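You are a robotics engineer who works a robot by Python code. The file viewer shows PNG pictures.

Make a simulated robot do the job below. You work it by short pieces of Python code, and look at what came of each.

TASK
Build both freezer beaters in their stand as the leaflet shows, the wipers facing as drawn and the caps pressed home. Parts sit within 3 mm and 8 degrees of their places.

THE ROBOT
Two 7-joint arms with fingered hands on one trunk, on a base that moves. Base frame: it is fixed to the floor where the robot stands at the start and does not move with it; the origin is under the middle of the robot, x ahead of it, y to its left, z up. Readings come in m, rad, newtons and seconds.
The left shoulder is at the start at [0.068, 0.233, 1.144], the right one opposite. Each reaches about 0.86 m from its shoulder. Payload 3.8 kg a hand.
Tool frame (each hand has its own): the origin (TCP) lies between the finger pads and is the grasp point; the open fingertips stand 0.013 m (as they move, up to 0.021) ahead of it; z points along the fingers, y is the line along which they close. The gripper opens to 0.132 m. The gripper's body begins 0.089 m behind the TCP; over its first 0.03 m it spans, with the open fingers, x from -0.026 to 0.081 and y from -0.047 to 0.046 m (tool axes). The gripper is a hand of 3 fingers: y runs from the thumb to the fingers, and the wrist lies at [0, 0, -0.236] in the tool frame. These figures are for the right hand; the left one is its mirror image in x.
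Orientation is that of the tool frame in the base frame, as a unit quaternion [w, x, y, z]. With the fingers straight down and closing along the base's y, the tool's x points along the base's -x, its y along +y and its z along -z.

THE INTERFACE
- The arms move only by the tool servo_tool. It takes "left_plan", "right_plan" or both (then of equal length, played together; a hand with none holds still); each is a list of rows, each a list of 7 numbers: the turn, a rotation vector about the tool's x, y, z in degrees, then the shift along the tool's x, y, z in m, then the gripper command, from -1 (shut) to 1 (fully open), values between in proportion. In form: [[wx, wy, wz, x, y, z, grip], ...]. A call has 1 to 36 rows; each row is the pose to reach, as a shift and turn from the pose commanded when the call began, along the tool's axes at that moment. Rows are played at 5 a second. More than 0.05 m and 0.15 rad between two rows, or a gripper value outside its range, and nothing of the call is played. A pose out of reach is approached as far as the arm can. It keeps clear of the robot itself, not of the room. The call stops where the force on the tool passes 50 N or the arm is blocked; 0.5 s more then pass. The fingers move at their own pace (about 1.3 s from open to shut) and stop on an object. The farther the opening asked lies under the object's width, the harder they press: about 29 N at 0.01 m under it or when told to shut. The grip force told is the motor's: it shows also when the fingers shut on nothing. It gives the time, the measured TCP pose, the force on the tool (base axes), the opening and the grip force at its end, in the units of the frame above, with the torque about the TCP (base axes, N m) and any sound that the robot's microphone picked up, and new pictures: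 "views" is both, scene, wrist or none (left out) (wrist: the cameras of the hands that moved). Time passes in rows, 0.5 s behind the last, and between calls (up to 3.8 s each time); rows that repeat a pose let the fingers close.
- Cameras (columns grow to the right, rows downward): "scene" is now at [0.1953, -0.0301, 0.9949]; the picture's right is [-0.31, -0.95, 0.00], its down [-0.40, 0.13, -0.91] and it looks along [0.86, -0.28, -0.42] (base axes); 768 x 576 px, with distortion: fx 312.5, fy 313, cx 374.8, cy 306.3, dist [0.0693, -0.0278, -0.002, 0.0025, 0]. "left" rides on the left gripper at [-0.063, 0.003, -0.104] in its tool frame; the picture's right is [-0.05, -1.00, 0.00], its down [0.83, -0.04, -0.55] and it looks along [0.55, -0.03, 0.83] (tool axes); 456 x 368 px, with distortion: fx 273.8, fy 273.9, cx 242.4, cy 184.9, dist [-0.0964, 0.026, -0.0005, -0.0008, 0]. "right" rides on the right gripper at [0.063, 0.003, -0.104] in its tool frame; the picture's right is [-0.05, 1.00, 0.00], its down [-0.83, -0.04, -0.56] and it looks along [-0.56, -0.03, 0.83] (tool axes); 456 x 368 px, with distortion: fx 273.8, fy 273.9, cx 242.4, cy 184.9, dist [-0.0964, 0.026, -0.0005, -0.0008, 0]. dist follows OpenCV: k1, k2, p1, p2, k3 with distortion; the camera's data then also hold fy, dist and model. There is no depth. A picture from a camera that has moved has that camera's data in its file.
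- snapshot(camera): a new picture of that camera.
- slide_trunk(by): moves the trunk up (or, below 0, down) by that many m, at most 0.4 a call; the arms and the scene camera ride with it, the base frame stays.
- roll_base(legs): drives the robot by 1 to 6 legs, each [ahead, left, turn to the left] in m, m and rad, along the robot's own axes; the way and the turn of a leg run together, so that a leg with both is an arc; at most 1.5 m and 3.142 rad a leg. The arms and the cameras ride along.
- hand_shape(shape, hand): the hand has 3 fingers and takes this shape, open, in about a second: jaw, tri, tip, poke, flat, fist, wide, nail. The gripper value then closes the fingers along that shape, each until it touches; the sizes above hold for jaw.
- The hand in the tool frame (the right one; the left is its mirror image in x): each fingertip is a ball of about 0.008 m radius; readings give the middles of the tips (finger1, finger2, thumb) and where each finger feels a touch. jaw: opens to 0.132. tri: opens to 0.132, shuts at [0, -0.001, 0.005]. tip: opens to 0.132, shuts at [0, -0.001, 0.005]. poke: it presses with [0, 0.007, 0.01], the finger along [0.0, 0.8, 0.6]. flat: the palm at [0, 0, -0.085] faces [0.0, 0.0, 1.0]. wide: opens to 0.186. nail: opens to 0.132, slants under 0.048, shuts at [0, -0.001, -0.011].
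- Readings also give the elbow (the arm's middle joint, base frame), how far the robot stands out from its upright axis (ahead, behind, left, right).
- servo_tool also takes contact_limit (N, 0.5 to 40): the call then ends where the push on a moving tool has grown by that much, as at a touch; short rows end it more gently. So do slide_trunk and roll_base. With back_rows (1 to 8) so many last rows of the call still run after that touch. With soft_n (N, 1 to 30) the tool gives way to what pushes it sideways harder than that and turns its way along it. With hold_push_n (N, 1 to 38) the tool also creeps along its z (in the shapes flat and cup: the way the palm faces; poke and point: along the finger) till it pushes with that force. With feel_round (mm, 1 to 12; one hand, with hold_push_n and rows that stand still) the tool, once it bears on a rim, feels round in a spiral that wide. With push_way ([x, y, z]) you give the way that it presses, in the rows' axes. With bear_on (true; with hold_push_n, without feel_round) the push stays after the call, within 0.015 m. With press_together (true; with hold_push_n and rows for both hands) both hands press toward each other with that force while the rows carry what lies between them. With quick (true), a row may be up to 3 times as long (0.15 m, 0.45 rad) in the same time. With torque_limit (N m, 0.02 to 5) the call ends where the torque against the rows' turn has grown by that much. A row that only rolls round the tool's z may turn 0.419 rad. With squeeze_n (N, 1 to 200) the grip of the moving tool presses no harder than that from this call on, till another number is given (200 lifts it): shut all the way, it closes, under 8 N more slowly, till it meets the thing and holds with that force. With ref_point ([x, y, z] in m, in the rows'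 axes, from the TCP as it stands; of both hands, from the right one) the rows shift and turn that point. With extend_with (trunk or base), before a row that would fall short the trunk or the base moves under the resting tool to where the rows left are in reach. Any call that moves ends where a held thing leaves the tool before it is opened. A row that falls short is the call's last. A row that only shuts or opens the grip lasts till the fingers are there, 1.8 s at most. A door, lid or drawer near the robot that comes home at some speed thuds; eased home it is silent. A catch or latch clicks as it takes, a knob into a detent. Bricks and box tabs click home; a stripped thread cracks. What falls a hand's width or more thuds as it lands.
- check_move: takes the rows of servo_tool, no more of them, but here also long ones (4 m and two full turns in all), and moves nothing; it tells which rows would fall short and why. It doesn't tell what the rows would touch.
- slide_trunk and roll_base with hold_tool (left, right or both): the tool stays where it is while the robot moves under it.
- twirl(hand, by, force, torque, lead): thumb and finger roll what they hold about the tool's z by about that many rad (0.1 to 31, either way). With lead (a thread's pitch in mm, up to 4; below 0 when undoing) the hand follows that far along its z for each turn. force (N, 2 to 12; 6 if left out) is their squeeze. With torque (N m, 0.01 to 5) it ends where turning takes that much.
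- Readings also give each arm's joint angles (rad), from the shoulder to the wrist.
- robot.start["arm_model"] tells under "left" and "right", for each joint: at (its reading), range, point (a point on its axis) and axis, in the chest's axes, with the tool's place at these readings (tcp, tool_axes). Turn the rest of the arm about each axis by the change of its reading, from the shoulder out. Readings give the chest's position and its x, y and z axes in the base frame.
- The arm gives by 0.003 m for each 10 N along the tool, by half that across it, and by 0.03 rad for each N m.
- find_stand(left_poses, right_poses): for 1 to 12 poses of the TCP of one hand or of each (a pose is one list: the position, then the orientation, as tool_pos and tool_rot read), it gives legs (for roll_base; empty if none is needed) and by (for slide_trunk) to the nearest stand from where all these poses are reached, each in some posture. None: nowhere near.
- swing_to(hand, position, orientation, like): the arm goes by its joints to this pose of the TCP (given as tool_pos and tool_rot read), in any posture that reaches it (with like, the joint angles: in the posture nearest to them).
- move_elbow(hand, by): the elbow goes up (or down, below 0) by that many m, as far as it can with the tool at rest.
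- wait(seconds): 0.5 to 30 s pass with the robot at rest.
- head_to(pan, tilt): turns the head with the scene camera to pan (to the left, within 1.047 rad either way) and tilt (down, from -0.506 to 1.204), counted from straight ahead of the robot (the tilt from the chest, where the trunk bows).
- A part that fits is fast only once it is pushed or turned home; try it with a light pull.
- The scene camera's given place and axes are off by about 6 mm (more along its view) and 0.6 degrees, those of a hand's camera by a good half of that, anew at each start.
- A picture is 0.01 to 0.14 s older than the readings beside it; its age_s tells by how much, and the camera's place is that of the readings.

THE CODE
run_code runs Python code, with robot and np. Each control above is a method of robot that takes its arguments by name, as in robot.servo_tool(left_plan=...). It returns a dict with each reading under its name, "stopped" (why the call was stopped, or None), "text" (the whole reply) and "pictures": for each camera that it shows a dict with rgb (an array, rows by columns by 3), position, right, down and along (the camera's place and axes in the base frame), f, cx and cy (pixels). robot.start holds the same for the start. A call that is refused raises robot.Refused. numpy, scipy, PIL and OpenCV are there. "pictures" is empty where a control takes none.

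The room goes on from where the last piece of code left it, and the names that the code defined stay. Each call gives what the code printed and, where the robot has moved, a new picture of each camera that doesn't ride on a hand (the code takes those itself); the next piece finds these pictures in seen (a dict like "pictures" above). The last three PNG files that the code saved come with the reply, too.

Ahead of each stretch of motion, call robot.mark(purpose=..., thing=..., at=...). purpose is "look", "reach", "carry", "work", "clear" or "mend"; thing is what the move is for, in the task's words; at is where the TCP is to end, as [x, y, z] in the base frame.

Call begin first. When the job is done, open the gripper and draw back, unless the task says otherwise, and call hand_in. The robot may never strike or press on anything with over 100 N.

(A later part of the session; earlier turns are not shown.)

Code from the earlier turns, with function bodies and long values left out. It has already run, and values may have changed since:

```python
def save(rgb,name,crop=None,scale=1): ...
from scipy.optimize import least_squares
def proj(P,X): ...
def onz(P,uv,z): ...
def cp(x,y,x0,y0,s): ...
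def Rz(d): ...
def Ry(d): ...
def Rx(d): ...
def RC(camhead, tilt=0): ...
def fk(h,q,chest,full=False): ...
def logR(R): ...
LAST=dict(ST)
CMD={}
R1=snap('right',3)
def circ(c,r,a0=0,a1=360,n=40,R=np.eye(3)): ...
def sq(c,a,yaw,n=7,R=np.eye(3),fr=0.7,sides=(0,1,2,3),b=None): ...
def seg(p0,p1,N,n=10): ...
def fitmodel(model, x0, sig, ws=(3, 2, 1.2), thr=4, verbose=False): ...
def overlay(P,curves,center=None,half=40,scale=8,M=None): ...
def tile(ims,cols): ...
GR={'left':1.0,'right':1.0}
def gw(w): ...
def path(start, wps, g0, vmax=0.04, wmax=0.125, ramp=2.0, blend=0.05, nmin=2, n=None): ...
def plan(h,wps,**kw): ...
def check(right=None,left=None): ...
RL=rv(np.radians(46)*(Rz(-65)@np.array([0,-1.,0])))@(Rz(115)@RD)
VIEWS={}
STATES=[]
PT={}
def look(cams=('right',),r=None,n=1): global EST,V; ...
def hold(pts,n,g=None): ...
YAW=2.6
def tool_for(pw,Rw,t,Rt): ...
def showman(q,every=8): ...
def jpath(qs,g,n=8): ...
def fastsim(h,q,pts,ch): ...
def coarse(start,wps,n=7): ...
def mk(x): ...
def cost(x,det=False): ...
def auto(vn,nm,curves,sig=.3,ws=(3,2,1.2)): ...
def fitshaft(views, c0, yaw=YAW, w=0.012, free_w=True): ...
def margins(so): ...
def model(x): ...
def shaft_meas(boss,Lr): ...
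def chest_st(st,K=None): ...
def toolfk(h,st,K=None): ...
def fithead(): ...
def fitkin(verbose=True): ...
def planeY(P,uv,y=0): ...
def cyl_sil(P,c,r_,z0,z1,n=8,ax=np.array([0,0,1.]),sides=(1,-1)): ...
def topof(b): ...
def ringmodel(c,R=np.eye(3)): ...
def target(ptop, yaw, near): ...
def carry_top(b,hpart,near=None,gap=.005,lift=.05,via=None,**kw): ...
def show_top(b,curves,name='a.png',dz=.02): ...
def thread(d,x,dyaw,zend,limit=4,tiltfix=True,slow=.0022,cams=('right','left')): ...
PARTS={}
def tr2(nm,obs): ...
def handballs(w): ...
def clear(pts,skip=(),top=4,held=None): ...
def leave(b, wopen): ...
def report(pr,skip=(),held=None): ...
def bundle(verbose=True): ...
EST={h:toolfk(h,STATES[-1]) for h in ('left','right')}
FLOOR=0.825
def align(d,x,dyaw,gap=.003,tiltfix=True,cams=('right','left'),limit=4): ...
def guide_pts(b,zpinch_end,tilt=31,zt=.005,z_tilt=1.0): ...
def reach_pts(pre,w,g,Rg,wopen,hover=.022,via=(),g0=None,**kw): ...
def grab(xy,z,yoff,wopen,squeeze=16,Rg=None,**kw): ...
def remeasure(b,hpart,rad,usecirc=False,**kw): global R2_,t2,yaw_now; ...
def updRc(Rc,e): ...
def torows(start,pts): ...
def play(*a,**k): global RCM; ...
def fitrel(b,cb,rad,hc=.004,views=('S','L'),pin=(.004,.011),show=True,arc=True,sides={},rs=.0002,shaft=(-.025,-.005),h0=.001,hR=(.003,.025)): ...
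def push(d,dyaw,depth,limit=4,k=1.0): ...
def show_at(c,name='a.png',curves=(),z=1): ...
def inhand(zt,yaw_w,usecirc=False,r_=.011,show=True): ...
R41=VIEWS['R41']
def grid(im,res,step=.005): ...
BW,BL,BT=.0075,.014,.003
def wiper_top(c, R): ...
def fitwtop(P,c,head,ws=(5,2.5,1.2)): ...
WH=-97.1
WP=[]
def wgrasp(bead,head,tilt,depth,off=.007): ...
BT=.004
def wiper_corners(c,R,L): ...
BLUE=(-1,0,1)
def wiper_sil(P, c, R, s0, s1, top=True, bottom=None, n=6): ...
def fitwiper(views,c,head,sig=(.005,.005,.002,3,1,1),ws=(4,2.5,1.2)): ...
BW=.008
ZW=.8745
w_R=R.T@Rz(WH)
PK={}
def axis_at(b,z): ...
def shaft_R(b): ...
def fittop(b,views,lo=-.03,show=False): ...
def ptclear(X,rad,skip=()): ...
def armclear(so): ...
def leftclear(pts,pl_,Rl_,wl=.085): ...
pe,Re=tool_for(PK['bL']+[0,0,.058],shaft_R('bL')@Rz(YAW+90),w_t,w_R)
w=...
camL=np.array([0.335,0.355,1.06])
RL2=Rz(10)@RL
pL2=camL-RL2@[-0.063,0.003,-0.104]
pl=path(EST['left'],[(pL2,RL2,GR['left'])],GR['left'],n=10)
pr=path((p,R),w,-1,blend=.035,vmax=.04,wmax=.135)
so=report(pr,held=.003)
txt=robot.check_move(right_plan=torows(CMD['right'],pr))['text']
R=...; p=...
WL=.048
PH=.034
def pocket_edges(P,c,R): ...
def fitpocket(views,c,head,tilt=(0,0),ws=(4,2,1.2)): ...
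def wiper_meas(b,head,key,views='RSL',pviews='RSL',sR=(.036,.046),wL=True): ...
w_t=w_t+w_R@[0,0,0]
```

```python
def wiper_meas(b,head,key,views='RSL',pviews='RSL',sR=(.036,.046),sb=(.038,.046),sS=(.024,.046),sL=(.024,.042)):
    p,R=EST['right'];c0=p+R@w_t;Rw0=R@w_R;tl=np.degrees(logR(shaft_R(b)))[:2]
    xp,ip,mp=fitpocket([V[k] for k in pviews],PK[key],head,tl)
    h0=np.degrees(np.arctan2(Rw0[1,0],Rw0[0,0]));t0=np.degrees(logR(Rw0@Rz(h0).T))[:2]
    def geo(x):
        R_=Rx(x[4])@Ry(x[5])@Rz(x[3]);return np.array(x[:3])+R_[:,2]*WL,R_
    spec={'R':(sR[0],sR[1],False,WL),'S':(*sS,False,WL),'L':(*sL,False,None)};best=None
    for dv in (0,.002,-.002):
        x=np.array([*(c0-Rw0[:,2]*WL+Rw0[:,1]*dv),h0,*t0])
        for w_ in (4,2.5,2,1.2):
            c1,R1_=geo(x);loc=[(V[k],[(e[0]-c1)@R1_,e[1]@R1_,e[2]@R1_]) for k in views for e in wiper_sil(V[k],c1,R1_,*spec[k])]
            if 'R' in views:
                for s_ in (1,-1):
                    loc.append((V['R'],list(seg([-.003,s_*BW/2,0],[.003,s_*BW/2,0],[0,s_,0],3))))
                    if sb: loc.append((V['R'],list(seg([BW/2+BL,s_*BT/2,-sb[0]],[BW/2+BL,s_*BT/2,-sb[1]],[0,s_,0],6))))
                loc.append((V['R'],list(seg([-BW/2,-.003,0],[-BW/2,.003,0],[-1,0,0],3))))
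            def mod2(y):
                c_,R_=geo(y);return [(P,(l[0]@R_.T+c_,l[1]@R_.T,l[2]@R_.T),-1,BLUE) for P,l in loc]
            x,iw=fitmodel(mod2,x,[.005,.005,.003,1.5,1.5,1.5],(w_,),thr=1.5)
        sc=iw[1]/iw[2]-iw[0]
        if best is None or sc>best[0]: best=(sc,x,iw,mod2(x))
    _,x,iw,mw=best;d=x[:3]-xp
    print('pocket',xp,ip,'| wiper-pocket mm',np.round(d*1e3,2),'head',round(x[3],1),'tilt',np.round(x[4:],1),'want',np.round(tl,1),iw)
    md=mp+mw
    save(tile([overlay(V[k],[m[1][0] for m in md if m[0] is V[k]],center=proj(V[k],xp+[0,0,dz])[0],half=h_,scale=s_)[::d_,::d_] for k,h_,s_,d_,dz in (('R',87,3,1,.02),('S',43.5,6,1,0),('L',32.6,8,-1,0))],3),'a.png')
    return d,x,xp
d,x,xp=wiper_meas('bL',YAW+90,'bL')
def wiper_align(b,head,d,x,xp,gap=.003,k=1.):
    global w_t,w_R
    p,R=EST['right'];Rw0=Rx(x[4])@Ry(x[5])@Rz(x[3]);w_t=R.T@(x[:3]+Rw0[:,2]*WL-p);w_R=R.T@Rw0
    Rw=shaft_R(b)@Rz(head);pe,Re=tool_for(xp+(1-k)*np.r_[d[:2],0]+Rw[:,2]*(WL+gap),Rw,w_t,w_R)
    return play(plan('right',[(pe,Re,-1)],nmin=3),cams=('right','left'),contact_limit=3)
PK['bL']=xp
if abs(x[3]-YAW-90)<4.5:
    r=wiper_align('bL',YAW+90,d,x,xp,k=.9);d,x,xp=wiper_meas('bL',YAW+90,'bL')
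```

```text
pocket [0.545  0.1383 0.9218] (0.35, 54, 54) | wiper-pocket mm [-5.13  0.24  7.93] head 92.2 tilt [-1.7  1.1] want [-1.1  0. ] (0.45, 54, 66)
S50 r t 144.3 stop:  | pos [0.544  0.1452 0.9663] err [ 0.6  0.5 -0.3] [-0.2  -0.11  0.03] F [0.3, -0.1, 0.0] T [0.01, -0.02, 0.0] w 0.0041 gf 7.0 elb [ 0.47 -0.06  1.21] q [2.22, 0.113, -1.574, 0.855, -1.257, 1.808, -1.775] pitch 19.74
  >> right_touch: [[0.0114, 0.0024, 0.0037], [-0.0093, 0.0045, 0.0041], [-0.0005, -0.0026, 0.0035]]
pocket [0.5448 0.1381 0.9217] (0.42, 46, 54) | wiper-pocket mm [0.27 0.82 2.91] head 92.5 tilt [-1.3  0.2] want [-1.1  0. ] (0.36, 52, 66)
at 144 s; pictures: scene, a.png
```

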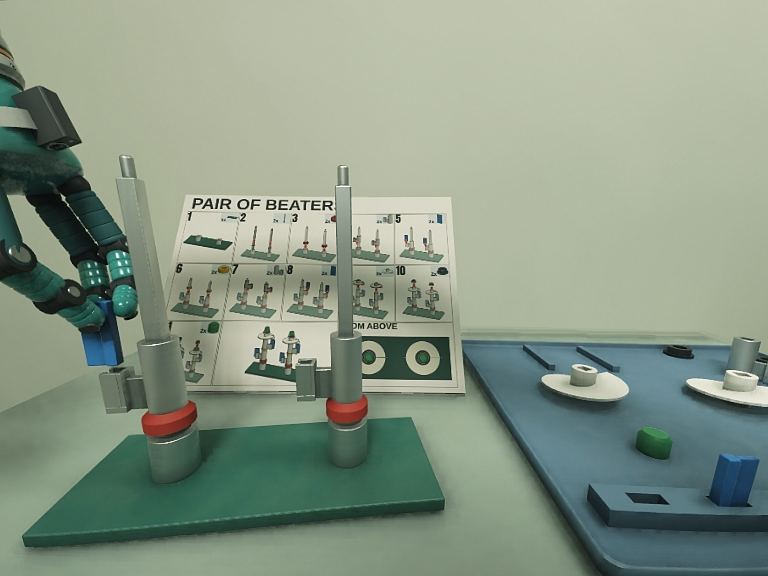

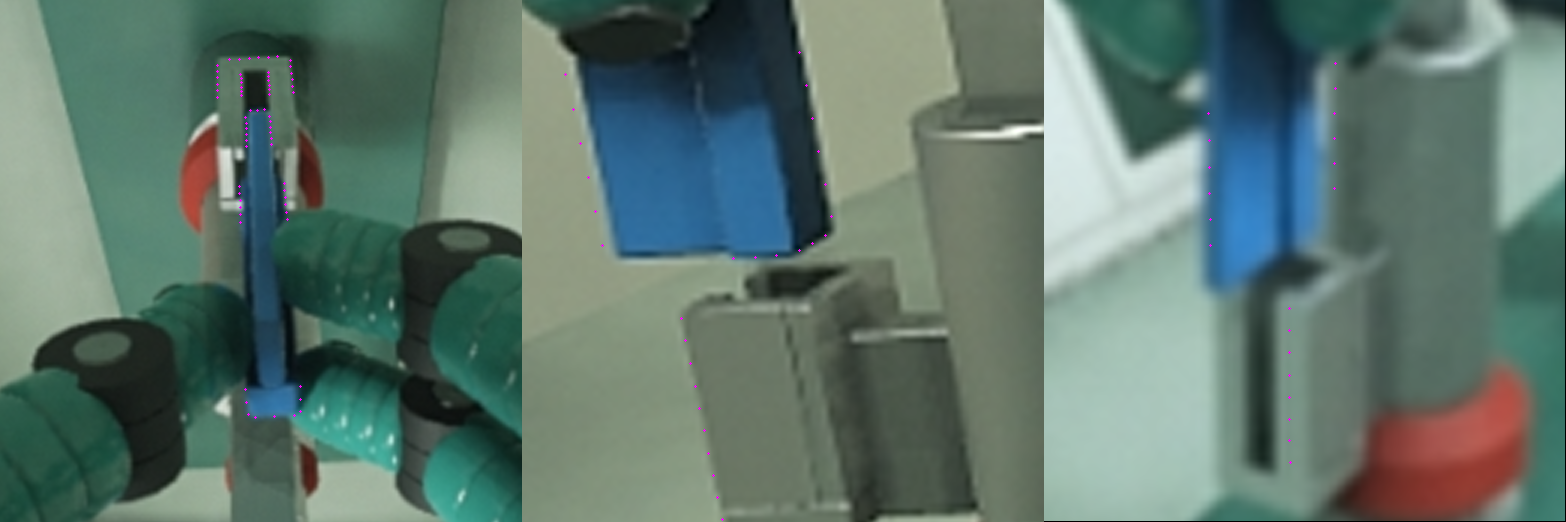

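```python
def wiper_push(b,dxy,gap,depth=.034,limit=3):
    p,R=EST['right'];ax=shaft_R(b)[:,2];p1=p+np.r_[dxy,0]
    zz=[0,max(gap-.001,.001),gap+.001,gap+.003,gap+.005,gap+.008]
    while zz[-1]<gap+depth: zz.append(min(zz[-1]+(.005 if zz[-1]<gap+.022 else .003),gap+depth))
    r=play([(p1-ax*z,R,-1) for z in zz],cams=('right','left'),contact_limit=limit)
    print('in by',round((p[2]-EST['right'][0][2]-gap)*1e3,1));return r
r=wiper_push('bL',[-.0003,-.0005],d[2])
show_at(PK['bL']+[0,0,-.005],z=.9)
```

```text
S51 r t 147.4 stop: stopped in row 13 (right hand): the force on the tool change | pos [0.5444 0.1447 0.9353] err [0.8 0.8 5.9] [ 0.03 -0.14  0.03] F [-1.1, -0.1, 0.7] T [0.02, -0.01, 0.02] w 0.0047 gf 9.5 elb [ 0.47 -0.06  1.19] q [2.173, 0.103, -1.595, 0.874, -1.283, 1.761, -1.758] pitch 19.75
  >> right_touch: [[0.0108, 0.0031, 0.0048], [-0.0095, 0.005, 0.0035], [-0.0001, -0.0026, 0.0041]]
in by 28.0
at 147 s; pictures: scene, a.png
```

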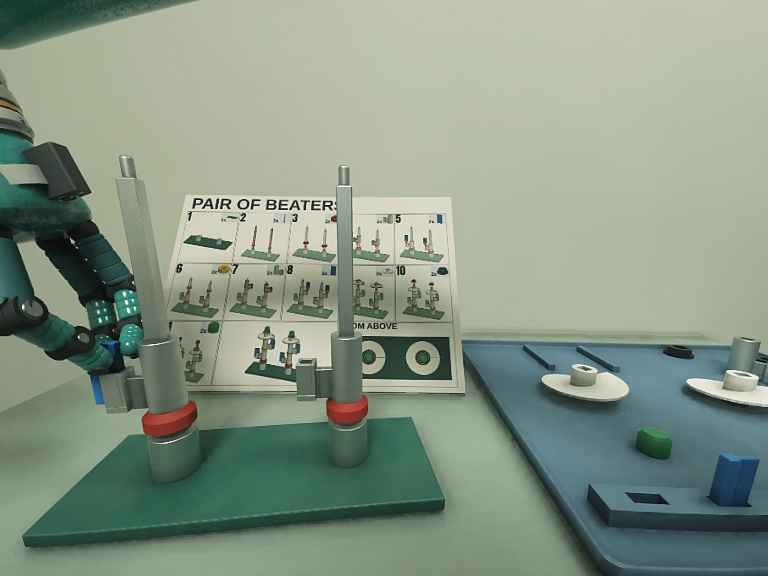

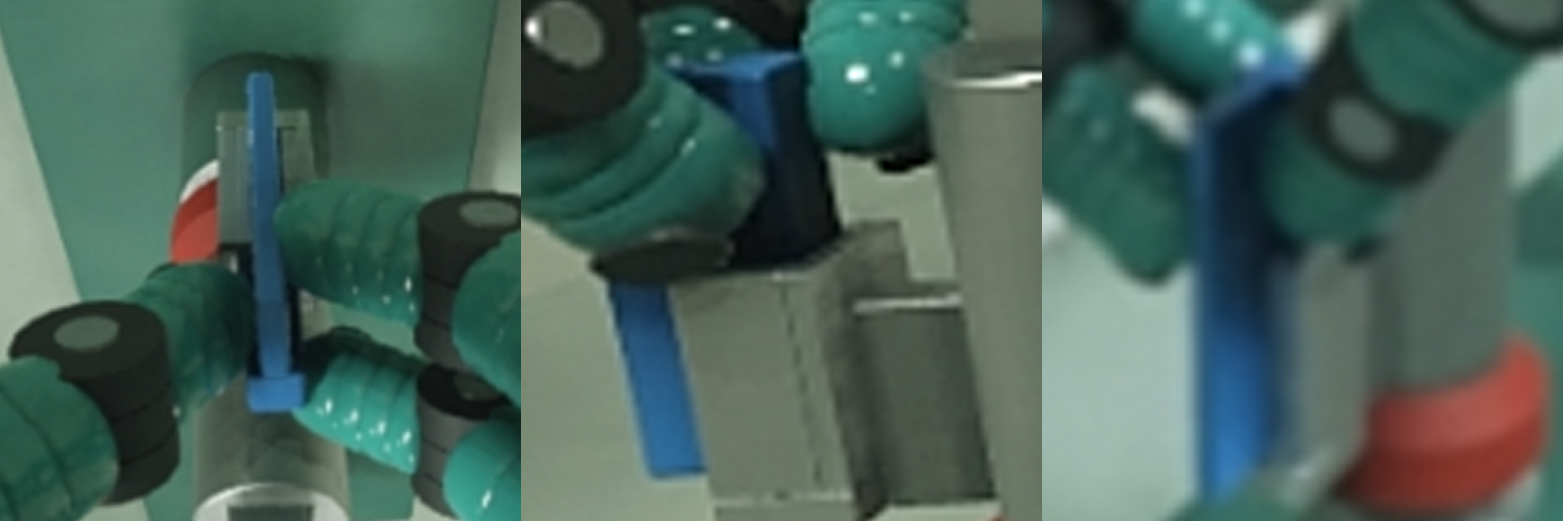

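```python
BL=.013
PARTS['LwL']=(PK['bL'][:2]+[0,.006],.011,.94,0)
p,R=EST['right'];g,Rg=wgrasp(np.r_[WP[1][:2]+[-.0018,.0024],ZW],WH,3,.0075,.0065)
pr=reach_pts([(p,R,gw(.026))],[(p+[0,.012,.045],R,None),([.542,.17,1.06],RC(88,10),None),([.545,.12,1.115],RC(68,2),None),([.545,-.07,1.115],RC(0,3),None),([.51,-.23,1.03],RC(-65,3),None)],g,Rg,.024,hover=.024,wmax=.14)
so=report(pr);print('left',leftclear(pr,*EST['left']))
robot.mark(purpose='clear',thing='wiper',at=[float(v) for v in p+[0,.012,.045]])
robot.mark(purpose='reach',thing='second wiper',at=[float(v) for v in g])
r=play(pr,cams=('right','left'))
x,info,ims=fitwiper([(V['R'],.002,.028,True,None),(VIEWS['S51'],.002,.03,True,None),(R1,.002,.028,True,None)],np.r_[WP[1][:2]+[-.0018,.0024],ZW],WH,sig=(.005,.005,.001,1,.7,.7))
print(x,info);save(tile(ims+[overlay(V['S'],[],center=proj(V['S'],PK['bL'])[0],half=42,scale=5)],4),'a.png')
```

```text
rows 30 margins [0.54 0.48 0.56 0.03 1.33 0.17 1.2 ] err 0.0 elbow z 1.19 1.32 end [ 2.16  1.94 -2.    2.48 -1.54  1.2   1.28]
[('LwL', 2, 1), ('LpL', 6, 0), ('w2', 9, 29), ('sL', 13, 5)]
left 24
S52 r t 154.6 stop:  | pos [ 0.4789 -0.3025  0.8957] err [-0.3 -0.3  0.2] [ 0.15 -0.15 -0.  ] F [-0.8, -0.6, -0.2] T [-0.04, -0.01, 0.0] w 0.0239 gf 0.0 elb [ 0.34 -0.56  1.22] q [2.089, 1.951, -1.923, 2.489, -1.527, 1.199, 1.281] pitch 19.97
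[  0.4809  -0.2962   0.874  -96.7692  -1.1251   0.7024] (0.49, 56, 57)
at 155 s; pictures: scene, a.png
```

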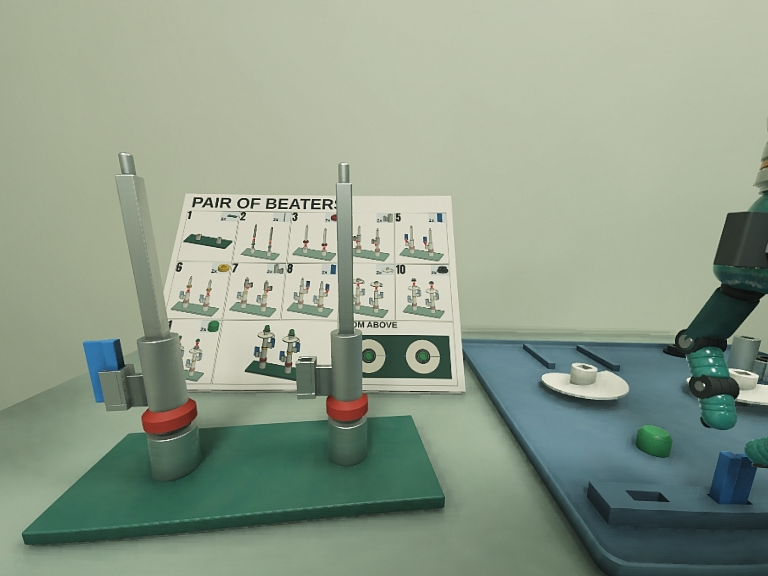

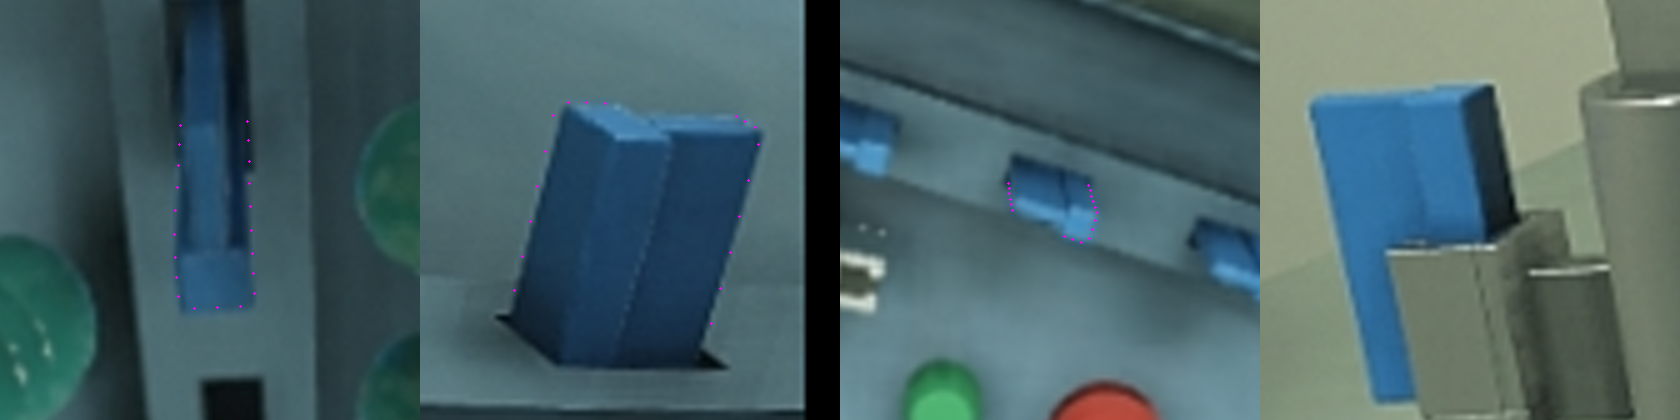

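```python
bead=np.r_[x[:2],ZW];g,Rg=wgrasp(bead,WH,3,.0075,.0068)
pts=plan('right',[(g+[0,0,.008],Rg,gw(.022)),(g,Rg,gw(.022))],vmax=.012,blend=.006,ramp=1.5)
r=play(hold(hold(pts,1),2,-1),squeeze_n=10)
p,R=EST['right']
x,info,ims=fitwiper([(V['R'],.022,.03,True,None)],bead,WH,sig=(.003,.002,.0003,.5,1,1));print(x,info)
w_t=R.T@(np.r_[x[:2],ZW]-p);w_R=R.T@Rz(WH);print(w_t)
save(overlay(V['R'],[],center=(246,160),half=60,scale=4),'a.png')
PARTS.pop('w2');fittop('bL',[VIEWS['S52'],VIEWS['L52']]);fittop('bR',[VIEWS['S52'],VIEWS['L52']])
PARTS['sL']=(topof('bL')[:2],.0065,1.072,0);PARTS['sR']=(topof('bR')[:2],.0065,1.072,0)
PK['bR']=np.array([.5500,-.0027,.9215])
pe,Re=tool_for(PK['bR']+[0,0,WL+.008],shaft_R('bR')@Rz(YAW+90),w_t,w_R)
w=[(p+[0,0,.045],R,-1),([.52,-.22,1.06],RC(-45,5),-1),([.55,-.10,1.148],RC(35,3),-1),(np.r_[pe[:2]+[0,.004],1.148],Re,-1),(pe+[0,.002,.03],Re,-1),(pe,Re,-1)]
pr=path((p,R),w,-1,blend=.03,vmax=.04,wmax=.135);so=report(pr,held=.003)
print('wiper',ptclear(np.array([a+b@(w_t+w_R@[.007,0,-.04]) for a,b,_ in pr[:-3]]),.014),'seated',clear([(pe-[0,0,.038],Re,-1)],held=.003),pe)
```

```text
S53 r t 157.1 stop:  | pos [ 0.4797 -0.3022  0.8723] err [-0.3  0.9  0.8] [-0.41 -0.01  0.1 ] F [-0.1, 0.1, -1.1] T [-0.02, 0.01, 0.0] w 0.004 gf 10.5 elb [ 0.35 -0.56  1.22] q [2.028, 1.904, -1.955, 2.48, -1.604, 1.136, 1.316] pitch 19.97
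  >> right_mean force: [-0.13, -0.14, 0.27] | right_touch: [[0.0106, 0.0021, 0.0044], [-0.0095, 0.0051, 0.0048], [-0.0021, -0.0036, 0.0044]]
[  0.4789  -0.2956   0.8739 -96.8629   0.8687  -0.6068] (0.64, 12, 21)
[-0.0066  0.0015 -0.0019]
bL top [0.5442 0.1076] off boss mm [-0.3  3.9] (0.35, 64, 64)
bR top [ 0.5497 -0.0364] off boss mm [-1.1 -0. ] (0.22, 62, 64)
rows 32 margins [0.58 0.61 0.63 0.03 1.29 0.18 1.35] err 0.0 elbow z 1.22 1.31 end [ 2.08  0.84 -1.42  1.79 -1.32  1.54 -1.55]
[('sL', 12, 31), ('sR', 14, 31), ('w3', 25, 0), ('LhR', 26, 31)]
wiper [('sR', 23, 28), ('w3', 29, 0), ('g1', 53, 0)] seated [('LpR', 4, 0), ('sL', 6, 0), ('LhR', 8, 0), ('sR', 12, 0)] [0.5482 0.0037 0.9753]
at 157 s; pictures: scene, a.png
```

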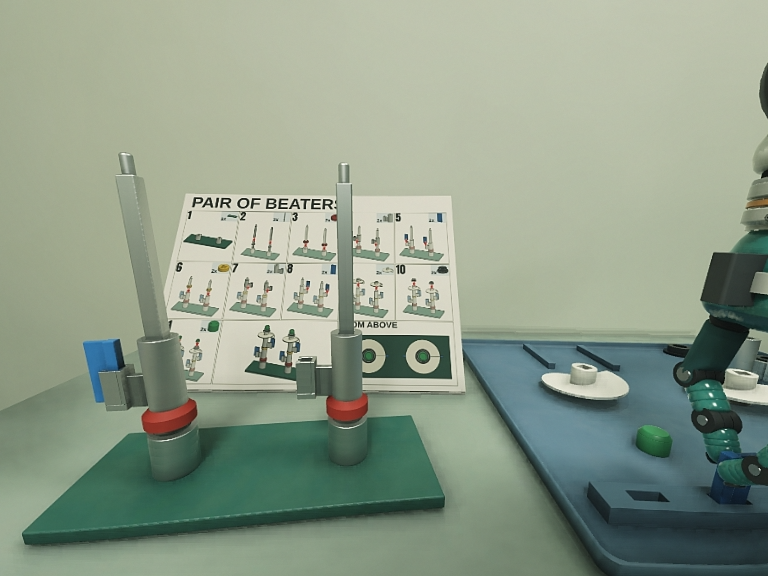

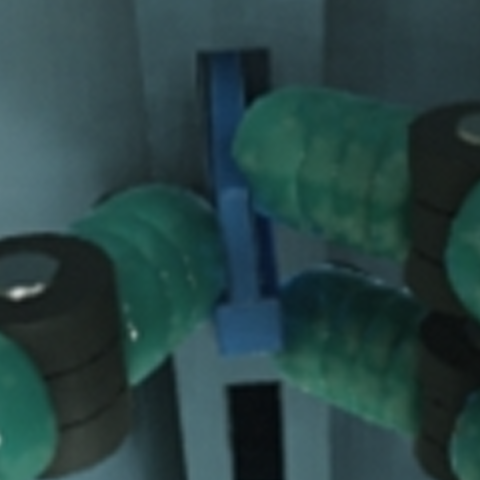

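```python
robot.mark(purpose='carry',thing='second wiper',at=[float(v) for v in pe-[0,0,.038]])
r=play(hold(pr,1),cams=('right','left'))
d,x,xp=wiper_meas('bR',YAW+90,'bR',views='RS',pviews='RS',sR=(.040,.047),sb=(.040,.047))
```

```text
S54 r t 164.0 stop:  | pos [0.5507 0.0012 0.9723] err [ 2.6 -2.5 -3. ] [ 0.29  0.07 -0.16] F [0.6, 0.4, -0.3] T [0.0, -0.02, 0.0] w 0.004 gf 9.9 elb [ 0.53 -0.28  1.24] q [2.131, 0.852, -1.504, 1.792, -1.285, 1.471, -1.573] pitch 19.88
  >> right_touch: [[0.0113, 0.0021, 0.0041], [-0.0089, 0.005, 0.005], [-0.0021, -0.0033, 0.0036]]
pocket [ 0.5488 -0.0032  0.9236] (0.26, 32, 46) | wiper-pocket mm [-0.22 -0.14  3.27] head 93.4 tilt [1.6 3.9] want [ 0.  -0.3] (0.3, 43, 54)
at 164 s; pictures: scene, a.png
```

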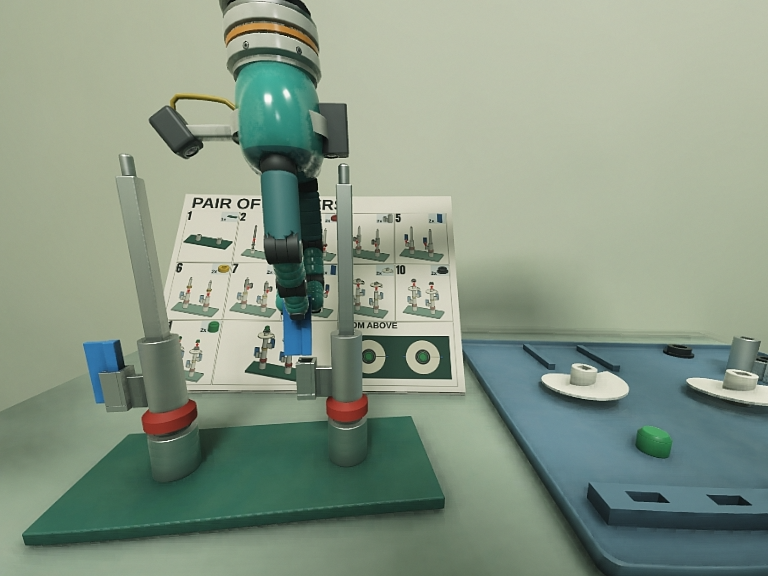

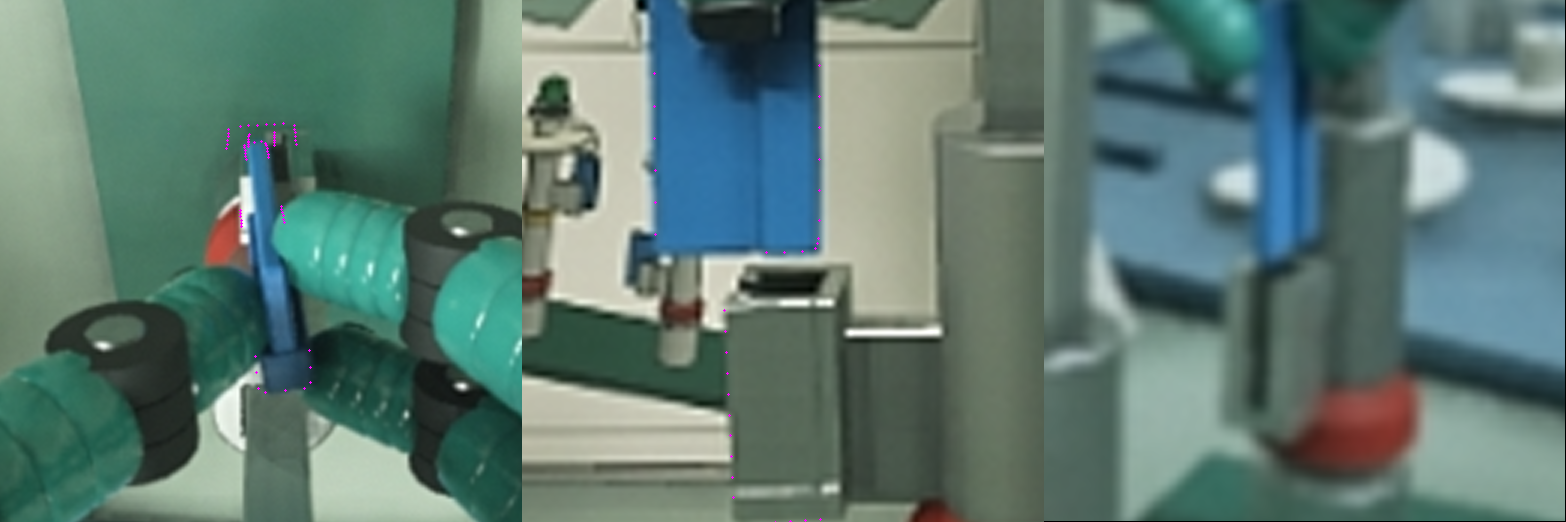

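```python
PK['bR']=np.array([.5522,-.003,.9218])
d,x,xp=wiper_meas('bR',YAW+90,'bR',views='RSL',pviews='RSL',sR=(.040,.047),sb=(.036,.047),sL=(.028,.042))
P=V['R'];save(overlay(P,[sq(xp,.015,YAW)[0],sq(xp,.009,YAW)[0]],center=proj(P,xp)[0],half=(40,35),scale=9),'b.png')
```

```text
pocket [ 0.5532 -0.0024  0.9253] (0.37, 39, 54) | wiper-pocket mm [-4.53 -0.89  1.58] head 94.0 tilt [1.7 3.6] want [ 0.  -0.3] (0.38, 56, 66)
at 164 s; pictures: a.png, b.png
```

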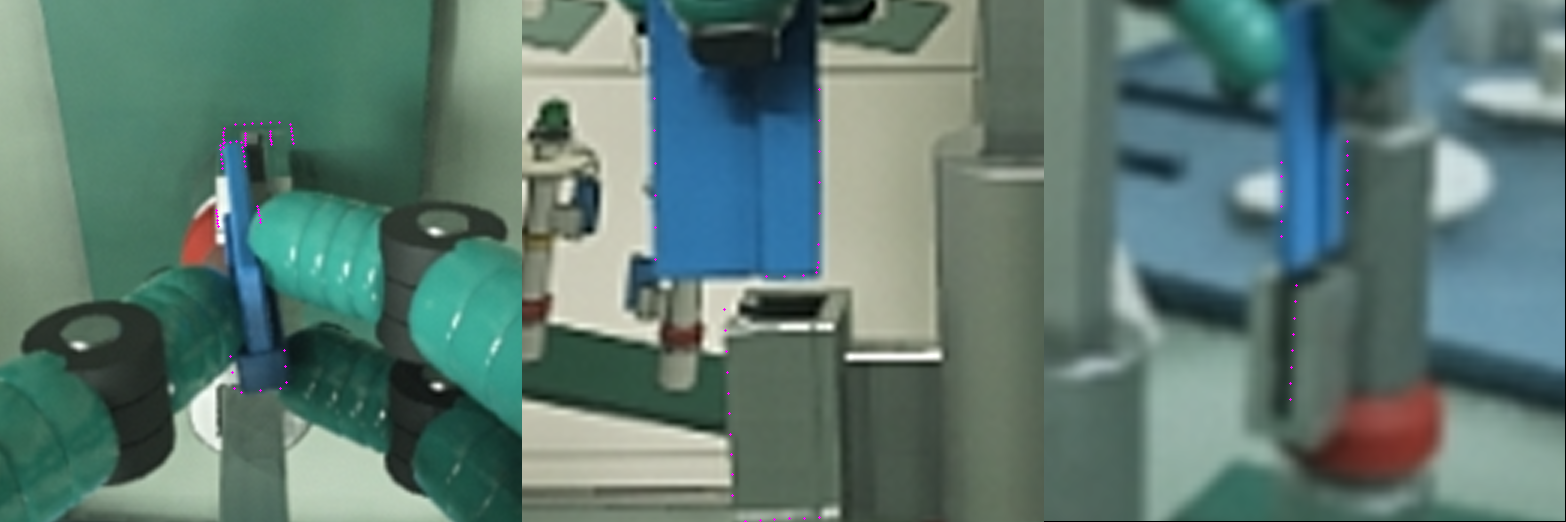

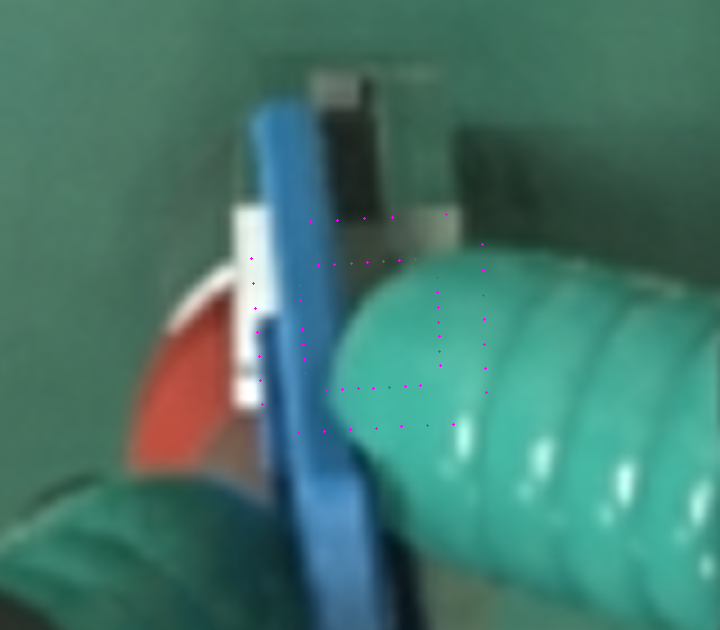

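```python
def unz(P,c,half,scale,xy,off=0):
    hx,hy=(half,half) if np.isscalar(half) else half;u=proj(P,c)[0];return np.array(cp(xy[0]-off,xy[1],int(u[0]-hx),int(u[1]-hy),scale))
ob=[(V['R'],unz(V['R'],xp,(40,35),9,uv),o) for uv,o in (((234,206),(-1,1)),((460,206),(1,1)),((236,408),(-1,-1)))]+[(V['S'],unz(V['S'],xp,43.5,6,uv,522),o) for uv,o in (((726,326),(-1,1)),((833,323),(-1,-1)),((742,292),(1,1)),((850,288),(1,-1)))]
def solvepk(ob,c0):
    f=lambda y: np.concatenate([proj(P,y+Rz(YAW)@[o[0]*.0075,o[1]*.0075,0])[0]-uv for P,uv,o in ob])
    o=least_squares(f,c0,x_scale=.001);print('pocket',o.x,np.round(o.fun,1));return o.x
xp=solvepk(ob,xp);PK['bR']=xp;d=x[:3]-xp;print(d*1e3)
r=wiper_align('bR',YAW+90,d,x,xp,k=.95)
def pocket_top_edges(P,c,R):
    if P['cam']=='right': return [(sq(c,.015,0,6,R,.8,(1,3)),-1),(seg(c+R@[.0075,.004,0],c+R@[.0075,.007,0],R[:,0],3),-1),(seg(c+R@[.0075,-.004,0],c+R@[.0075,-.007,0],R[:,0],3),-1)]
    return []
_fp=fitpocket
fitpocket=lambda views,c,head,tl:(c,None,[(P,sq(c,.015,YAW),0) for P in views])
d,x,xp=wiper_meas('bR',YAW+90,'bR',views='RSL',pviews='RSL',sR=(.040,.047),sb=(.036,.047),sL=(.028,.042))
```

```text
pocket [ 0.5518 -0.0031  0.9201] [-0.7 -0.  -0.7 -1.5  1.   0.2  0.3  0.4  1.4  0.1  0.  -0.7 -0.1 -0.7]
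[-3.0764 -0.167   6.7388]
S55 r t 165.1 stop:  | pos [0.55   0.003  0.9687] err [-0.7  0.3  0.2] [-0.13  0.14  0.24] F [1.6, 0.8, -0.6] T [-0.01, -0.01, 0.01] w 0.004 gf 9.5 elb [ 0.53 -0.27  1.24] q [2.155, 0.824, -1.529, 1.82, -1.337, 1.477, -1.492] pitch 19.88
  >> right_touch: [[0.0112, 0.0017, 0.004], [-0.009, 0.005, 0.0045], [-0.0024, -0.0034, 0.0042]]
pocket [ 0.5518 -0.0031  0.9201] None | wiper-pocket mm [-3.87  0.57  4.42] head 83.8 tilt [-1.   0.5] want [ 0.  -0.3] (0.36, 55, 69)
at 165 s; pictures: scene, a.png
```

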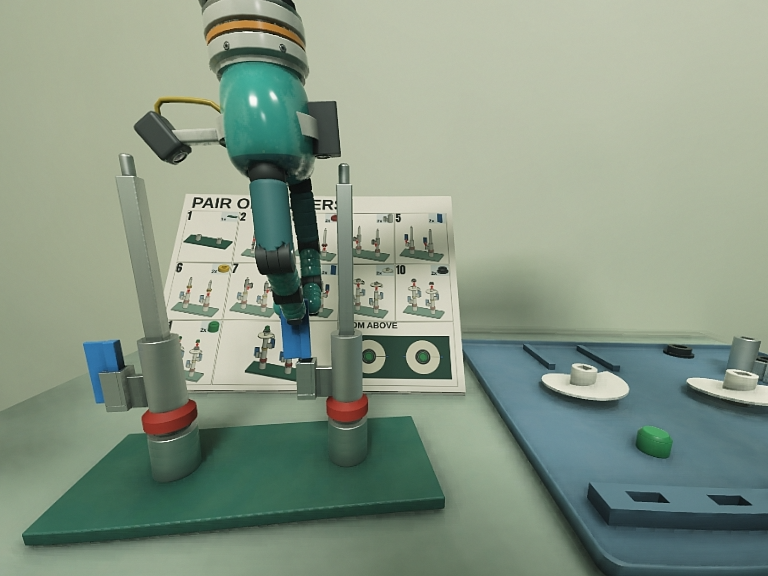

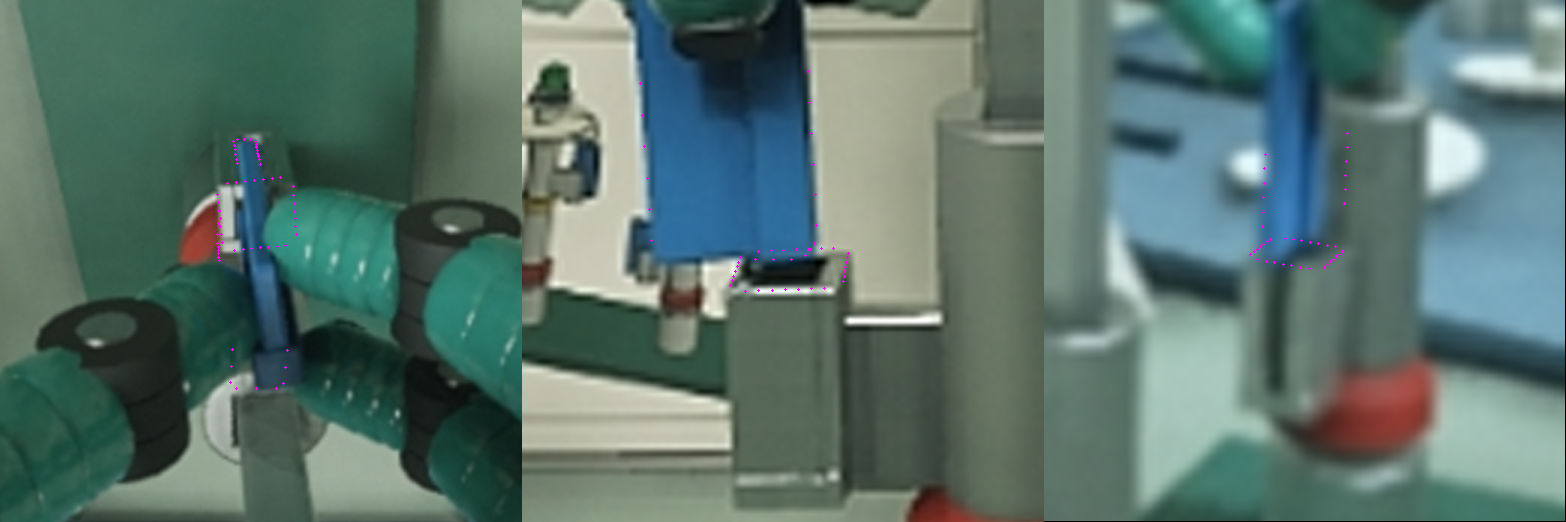

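```python
fitpocket=_fp
p,R=EST['right'];cb=p+R@(w_t-w_R[:,2]*WL);print((cb-xp)*1e3)
dR=Rx(1.0);p1=cb+[.0008,-.0005,0]+dR@(p-cb);R1_=dR@R;gap=cb[2]-xp[2]
zz=[0,gap-.001,gap+.001,gap+.003,gap+.005,gap+.008,gap+.012,gap+.016,gap+.02,gap+.023]
r=play([(p1-[0,0,z],R1_,-1) for z in zz],cams=('right','left'),contact_limit=2.5)
print('in by',(p[2]-EST['right'][0][2]-gap)*1e3)
show_at(PK['bR']+[0,0,0],z=.9)
```

```text
[-0.9356  0.1961  3.1794]
S56 r t 167.6 stop:  | pos [0.5491 0.0024 0.9442] err [-1.7  0.7  1.6] [ 0.08 -0.01  0.21] F [0.2, 0.6, 0.2] T [0.0, 0.01, -0.01] w 0.0034 gf 9.9 elb [ 0.54 -0.28  1.23] q [2.11, 0.826, -1.543, 1.85, -1.389, 1.428, -1.473] pitch 19.88
  >> right_touch: [[0.0112, 0.002, 0.0037], [-0.01, 0.0049, 0.0053], [-0.0018, -0.0036, 0.0049]]
in by 21.31864239233183
at 168 s; pictures: scene, a.png
```

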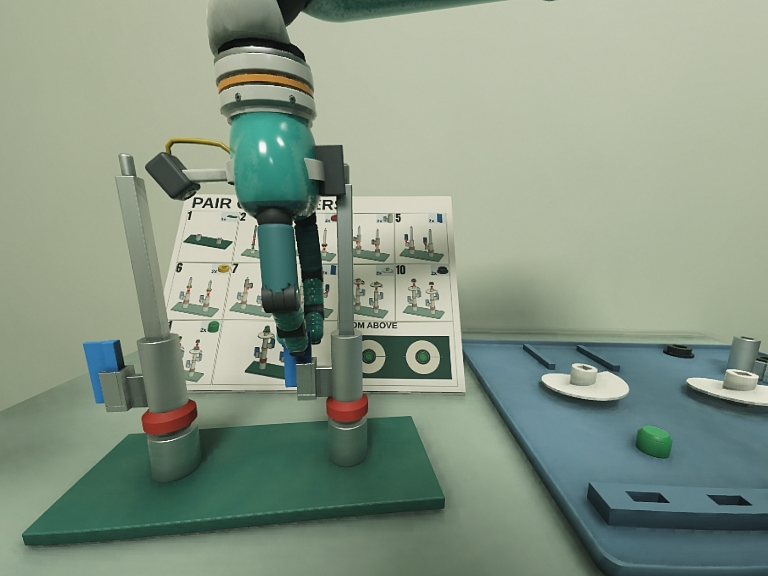

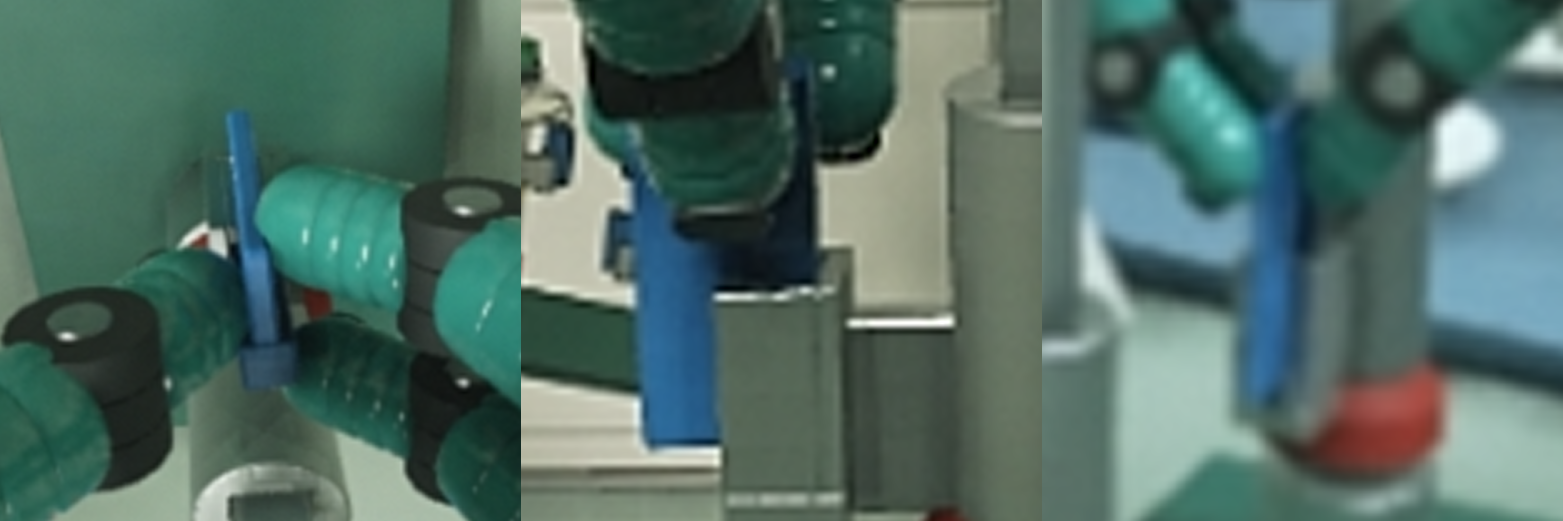

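```python
PARTS['LwR']=(PK['bR'][:2]+[0,.006],.011,.94,0)
for i,xx in enumerate((0,1,2,3)):
    pass
for k_,s_ in enumerate(np.linspace(0,1,9)): PARTS[f'rack{k_}']=(np.array([.489,-.222])*(1-s_)+np.array([.463,-.435])*s_,.016,.838,0)
g=np.r_[PT['y1'][:2],.8385]
print([(H,clear([(g,RC(H),gw(.046))],['y1'],top=1)[0][:2]) for H in range(-150,61,15)])
print([(H,clear([(np.r_[PT['y2'][:2],.8385],RC(H),gw(.046))],['y2'],top=1)[0][:2]) for H in range(-150,61,30)])
```

```text
[(-150, ('w4', 2)), (-135, ('w4', -9)), (-120, ('w4', -11)), (-105, ('w4', -11)), (-90, ('w4', -10)), (-75, ('rack8', -1)), (-60, ('rack8', 1)), (-45, ('g2', -2)), (-30, ('g2', -9)), (-15, ('g2', -8)), (0, ('g2', -9)), (15, ('g2', -9)), (30, ('g2', -1)), (45, ('w4', 1)), (60, ('w4', -9))]
[(-150, ('hC', 91)), (-120, ('hC', 66)), (-90, ('hC', 52)), (-60, ('hC', 60)), (-30, ('g2', 74)), (0, ('hC', 73)), (30, ('hC', 79)), (60, ('hC', 56))]
at 168 s; pictures: none, as the robot has not moved
```

```python
R35=VIEWS['R35'];R36=VIEWS['R36']
def fitcap(views,c,ws=(5,2.5,1.2)):
    GRN=(-.5,1,-.5)
    def model(x):
        o=[]
        for P in views:
            c_=np.r_[x[:2],FLOOR];hd=np.degrees(np.arctan2(*(c_-P['position'])[1::-1]))
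            o+=[(P,e,-1,GRN) for e in cyl_sil(P,c_,x[2],.002,x[3]-.005,4)]
            o.append((P,circ(c_,x[2],hd+110,hd+250,12),-1,GRN))
            o.append((P,circ(c_+[0,0,x[3]],x[4],hd-40,hd+40,7),-1,GRN))
        return o
    x,info=fitmodel(model,[*c,.011,.02,.009],[.005,.005,.001,.003,.0015],ws,thr=2)
    return x,info,[overlay(P,[m[1][0] for m in model(x) if m[0] is P],half=32,scale=5) for P in views]
xg2,i2,im2=fitcap([R35,R36,R41],[.514,-.485]);xg1,i1,im1=fitcap([R41,VIEWS['S52']],[.5535,-.319]);print(xg2,i2,xg1,i1)
save(tile(im2+im1,5),'a.png')
PARTS['g2']=(xg2[:2],xg2[2],FLOOR+xg2[3],0);PARTS['g1']=(xg1[:2],xg1[2],FLOOR+xg1[3],0)
dW=Rz(WH)[:2,0];w2b=np.array([.4809,-.2962]);sp=np.linalg.norm(w2b-[.4867,-.2416])
WB={3:w2b+dW*.055,4:w2b+dW*.11};print(sp,WB,onz(R41,(278.7,203.5),ZW),onz(R41,(187,197),ZW))
for i in (3,4):
    PARTS.pop(f'w{i}',None)
    for k_,(s_,r_) in enumerate(((0,.0055),(.008,.003),(.015,.003))): PARTS[f'w{i}_{k_}']=(WB[i]+dW*s_,r_,.875,0)
print('rack',[onz(R41,uv,.837) for uv in ((3,133),(150,146.5),(308,161))],[onz(R35,uv,.837) for uv in ((293,227),(316,214))])
```

```text
[ 0.5172 -0.4868  0.0112  0.0165  0.0118] (0.57, 69, 81) [ 0.5534 -0.3194  0.0117  0.0187  0.0097] (0.42, 54, 54)
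0.054907194428417135 {3: array([ 0.4741, -0.3508]), 4: array([ 0.4673, -0.4054])} [ 0.4684 -0.4059  0.8745] [ 0.4736 -0.3514  0.8745]
rack [array([ 0.5015, -0.2181,  0.837 ]), array([ 0.4888, -0.3213,  0.837 ]), array([ 0.4766, -0.43  ,  0.837 ])] [array([ 0.477 , -0.4308,  0.837 ]), array([ 0.4555, -0.4273,  0.837 ])]
at 168 s; pictures: a.png
```

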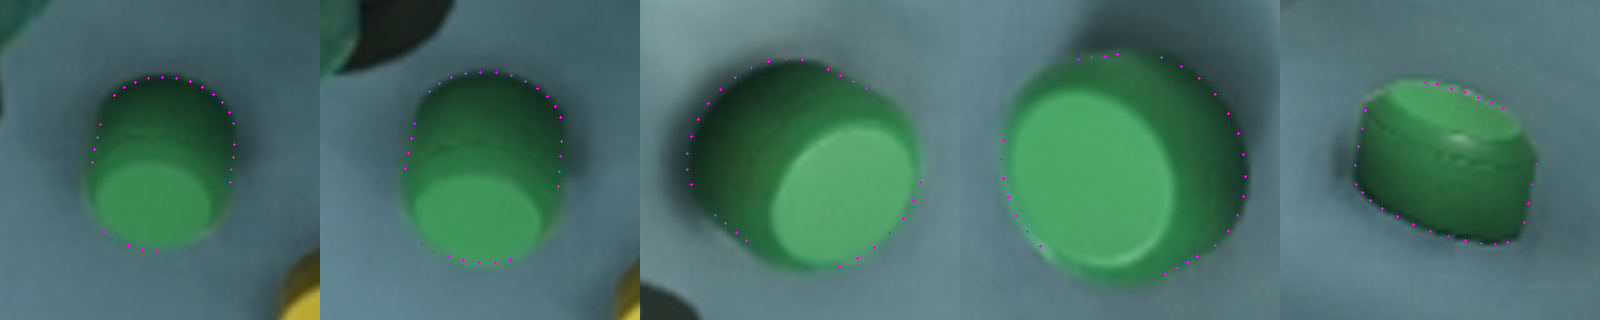

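```python
PARTS['g2']=(xg2[:2],.012,.844,0);PARTS['g1']=(xg1[:2],.012,.844,0)
for k_ in range(9): PARTS.pop(f'rack{k_}')
for k_,s_ in enumerate(np.linspace(0,1,15)): PARTS[f'rack{k_}']=(np.array([.4894,-.227])*(1-s_)+np.array([.4672,-.420])*s_,.0125,.838,0)
print([(H,clear([(g-RC(H)[:,1]*.002,RC(H),gw(.037))],['y1'],top=1)[0][:2]) for H in range(-170,131,10)])
```

```text
[(-170, ('g2', -2)), (-160, ('g2', 4)), (-150, ('w4_0', 6)), (-140, ('w4_0', 1)), (-130, ('w4_0', 0)), (-120, ('w4_2', -2)), (-110, ('w4_0', 1)), (-100, ('w4_0', 0)), (-90, ('w4_2', -2)), (-80, ('w4_2', 1)), (-70, ('rack14', 7)), (-60, ('g2', 8)), (-50, ('g2', 2)), (-40, ('g2', -2)), (-30, ('g2', -5)), (-20, ('g2', -4)), (-10, ('g2', -1)), (0, ('g2', -3)), (10, ('g2', -5)), (20, ('g2', -4)), (30, ('g2', -1)), (40, ('g2', 5)), (50, ('w4_0', 1)), (60, ('w4_0', -3)), (70, ('w4_2', -3)), (80, ('w4_2', -3)), (90, ('w4_2', 3)), (100, ('rack14', 9)), (110, ('rack14', 15)), (120, ('g2', 20)), (130, ('g2', 13))]
at 168 s; pictures: none, as the robot has not moved
```

```python
import inspect
print(LAST['text'])
save(V['S']['rgb'],'s.png',scale=1.5)
save(tile([V['R']['rgb'],V['L']['rgb'][::-1,::-1]],2),'h.png',scale=1.5)
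```

```text
time_s: 167.6
left_tool_pos: [0.4534, 0.265, 1.0322]
left_tool_rot: [0.21, 0.777, -0.493, 0.33]
left_wrist_force: [0.6, 0.5, -0.6]
left_ft_torque: [0.05, 0.0, 0.02]
left_width: 0.0845
left_grip_force: 0.1
left_shape: jaw
left_fingertips: [[-0.0125, 0.0513, 0.0051], [0.012, 0.0502, 0.005], [-0.0001, -0.0524, 0.0042]]
left_joint angles: [1.515, 1.871, -1.127, 2.086, -0.637, 0.935, 0.534]
left_elbow: [0.0914, 0.4973, 1.221]
right_tool_pos: [0.5507, 0.0021, 0.9432]
right_tool_rot: [0.044, 0.698, 0.714, 0.006]
right_wrist_force: [0.2, 0.6, 0.2]
right_ft_torque: [0.0, 0.01, -0.01]
right_width: 0.0034
right_grip_force: 9.9
right_shape: tip
right_fingertips: [[0.0121, 0.0074, 0.0046], [-0.0116, 0.0105, 0.0043], [-0.0008, -0.0096, 0.004]]
right_touch: [[0.0112, 0.002, 0.0037], [-0.01, 0.0049, 0.0053], [-0.0018, -0.0036, 0.0049]]
right_joint angles: [2.11, 0.826, -1.543, 1.85, -1.389, 1.428, -1.473]
right_elbow: [0.5358, -0.278, 1.2314]
right joints allow a turn about the tool's z of: [5.061, -1.571]
trunk travel left (down, up): [-0.427, 0.055]
robot x, y, heading: [0.1031, -0.0596, 0.253]
stands out: [0.502, 0.28, 0.618, 0.381]
chest position: [0.1227, -0.0553, 1.1301]
chest axes: [[0.9114, 0.2316, -0.3401], [-0.2463, 0.9692, 0.0], [0.3296, 0.0838, 0.9404]]
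head pan, tilt: [-0.314, 0.199]
at 168 s; pictures: s.png, h.png
```

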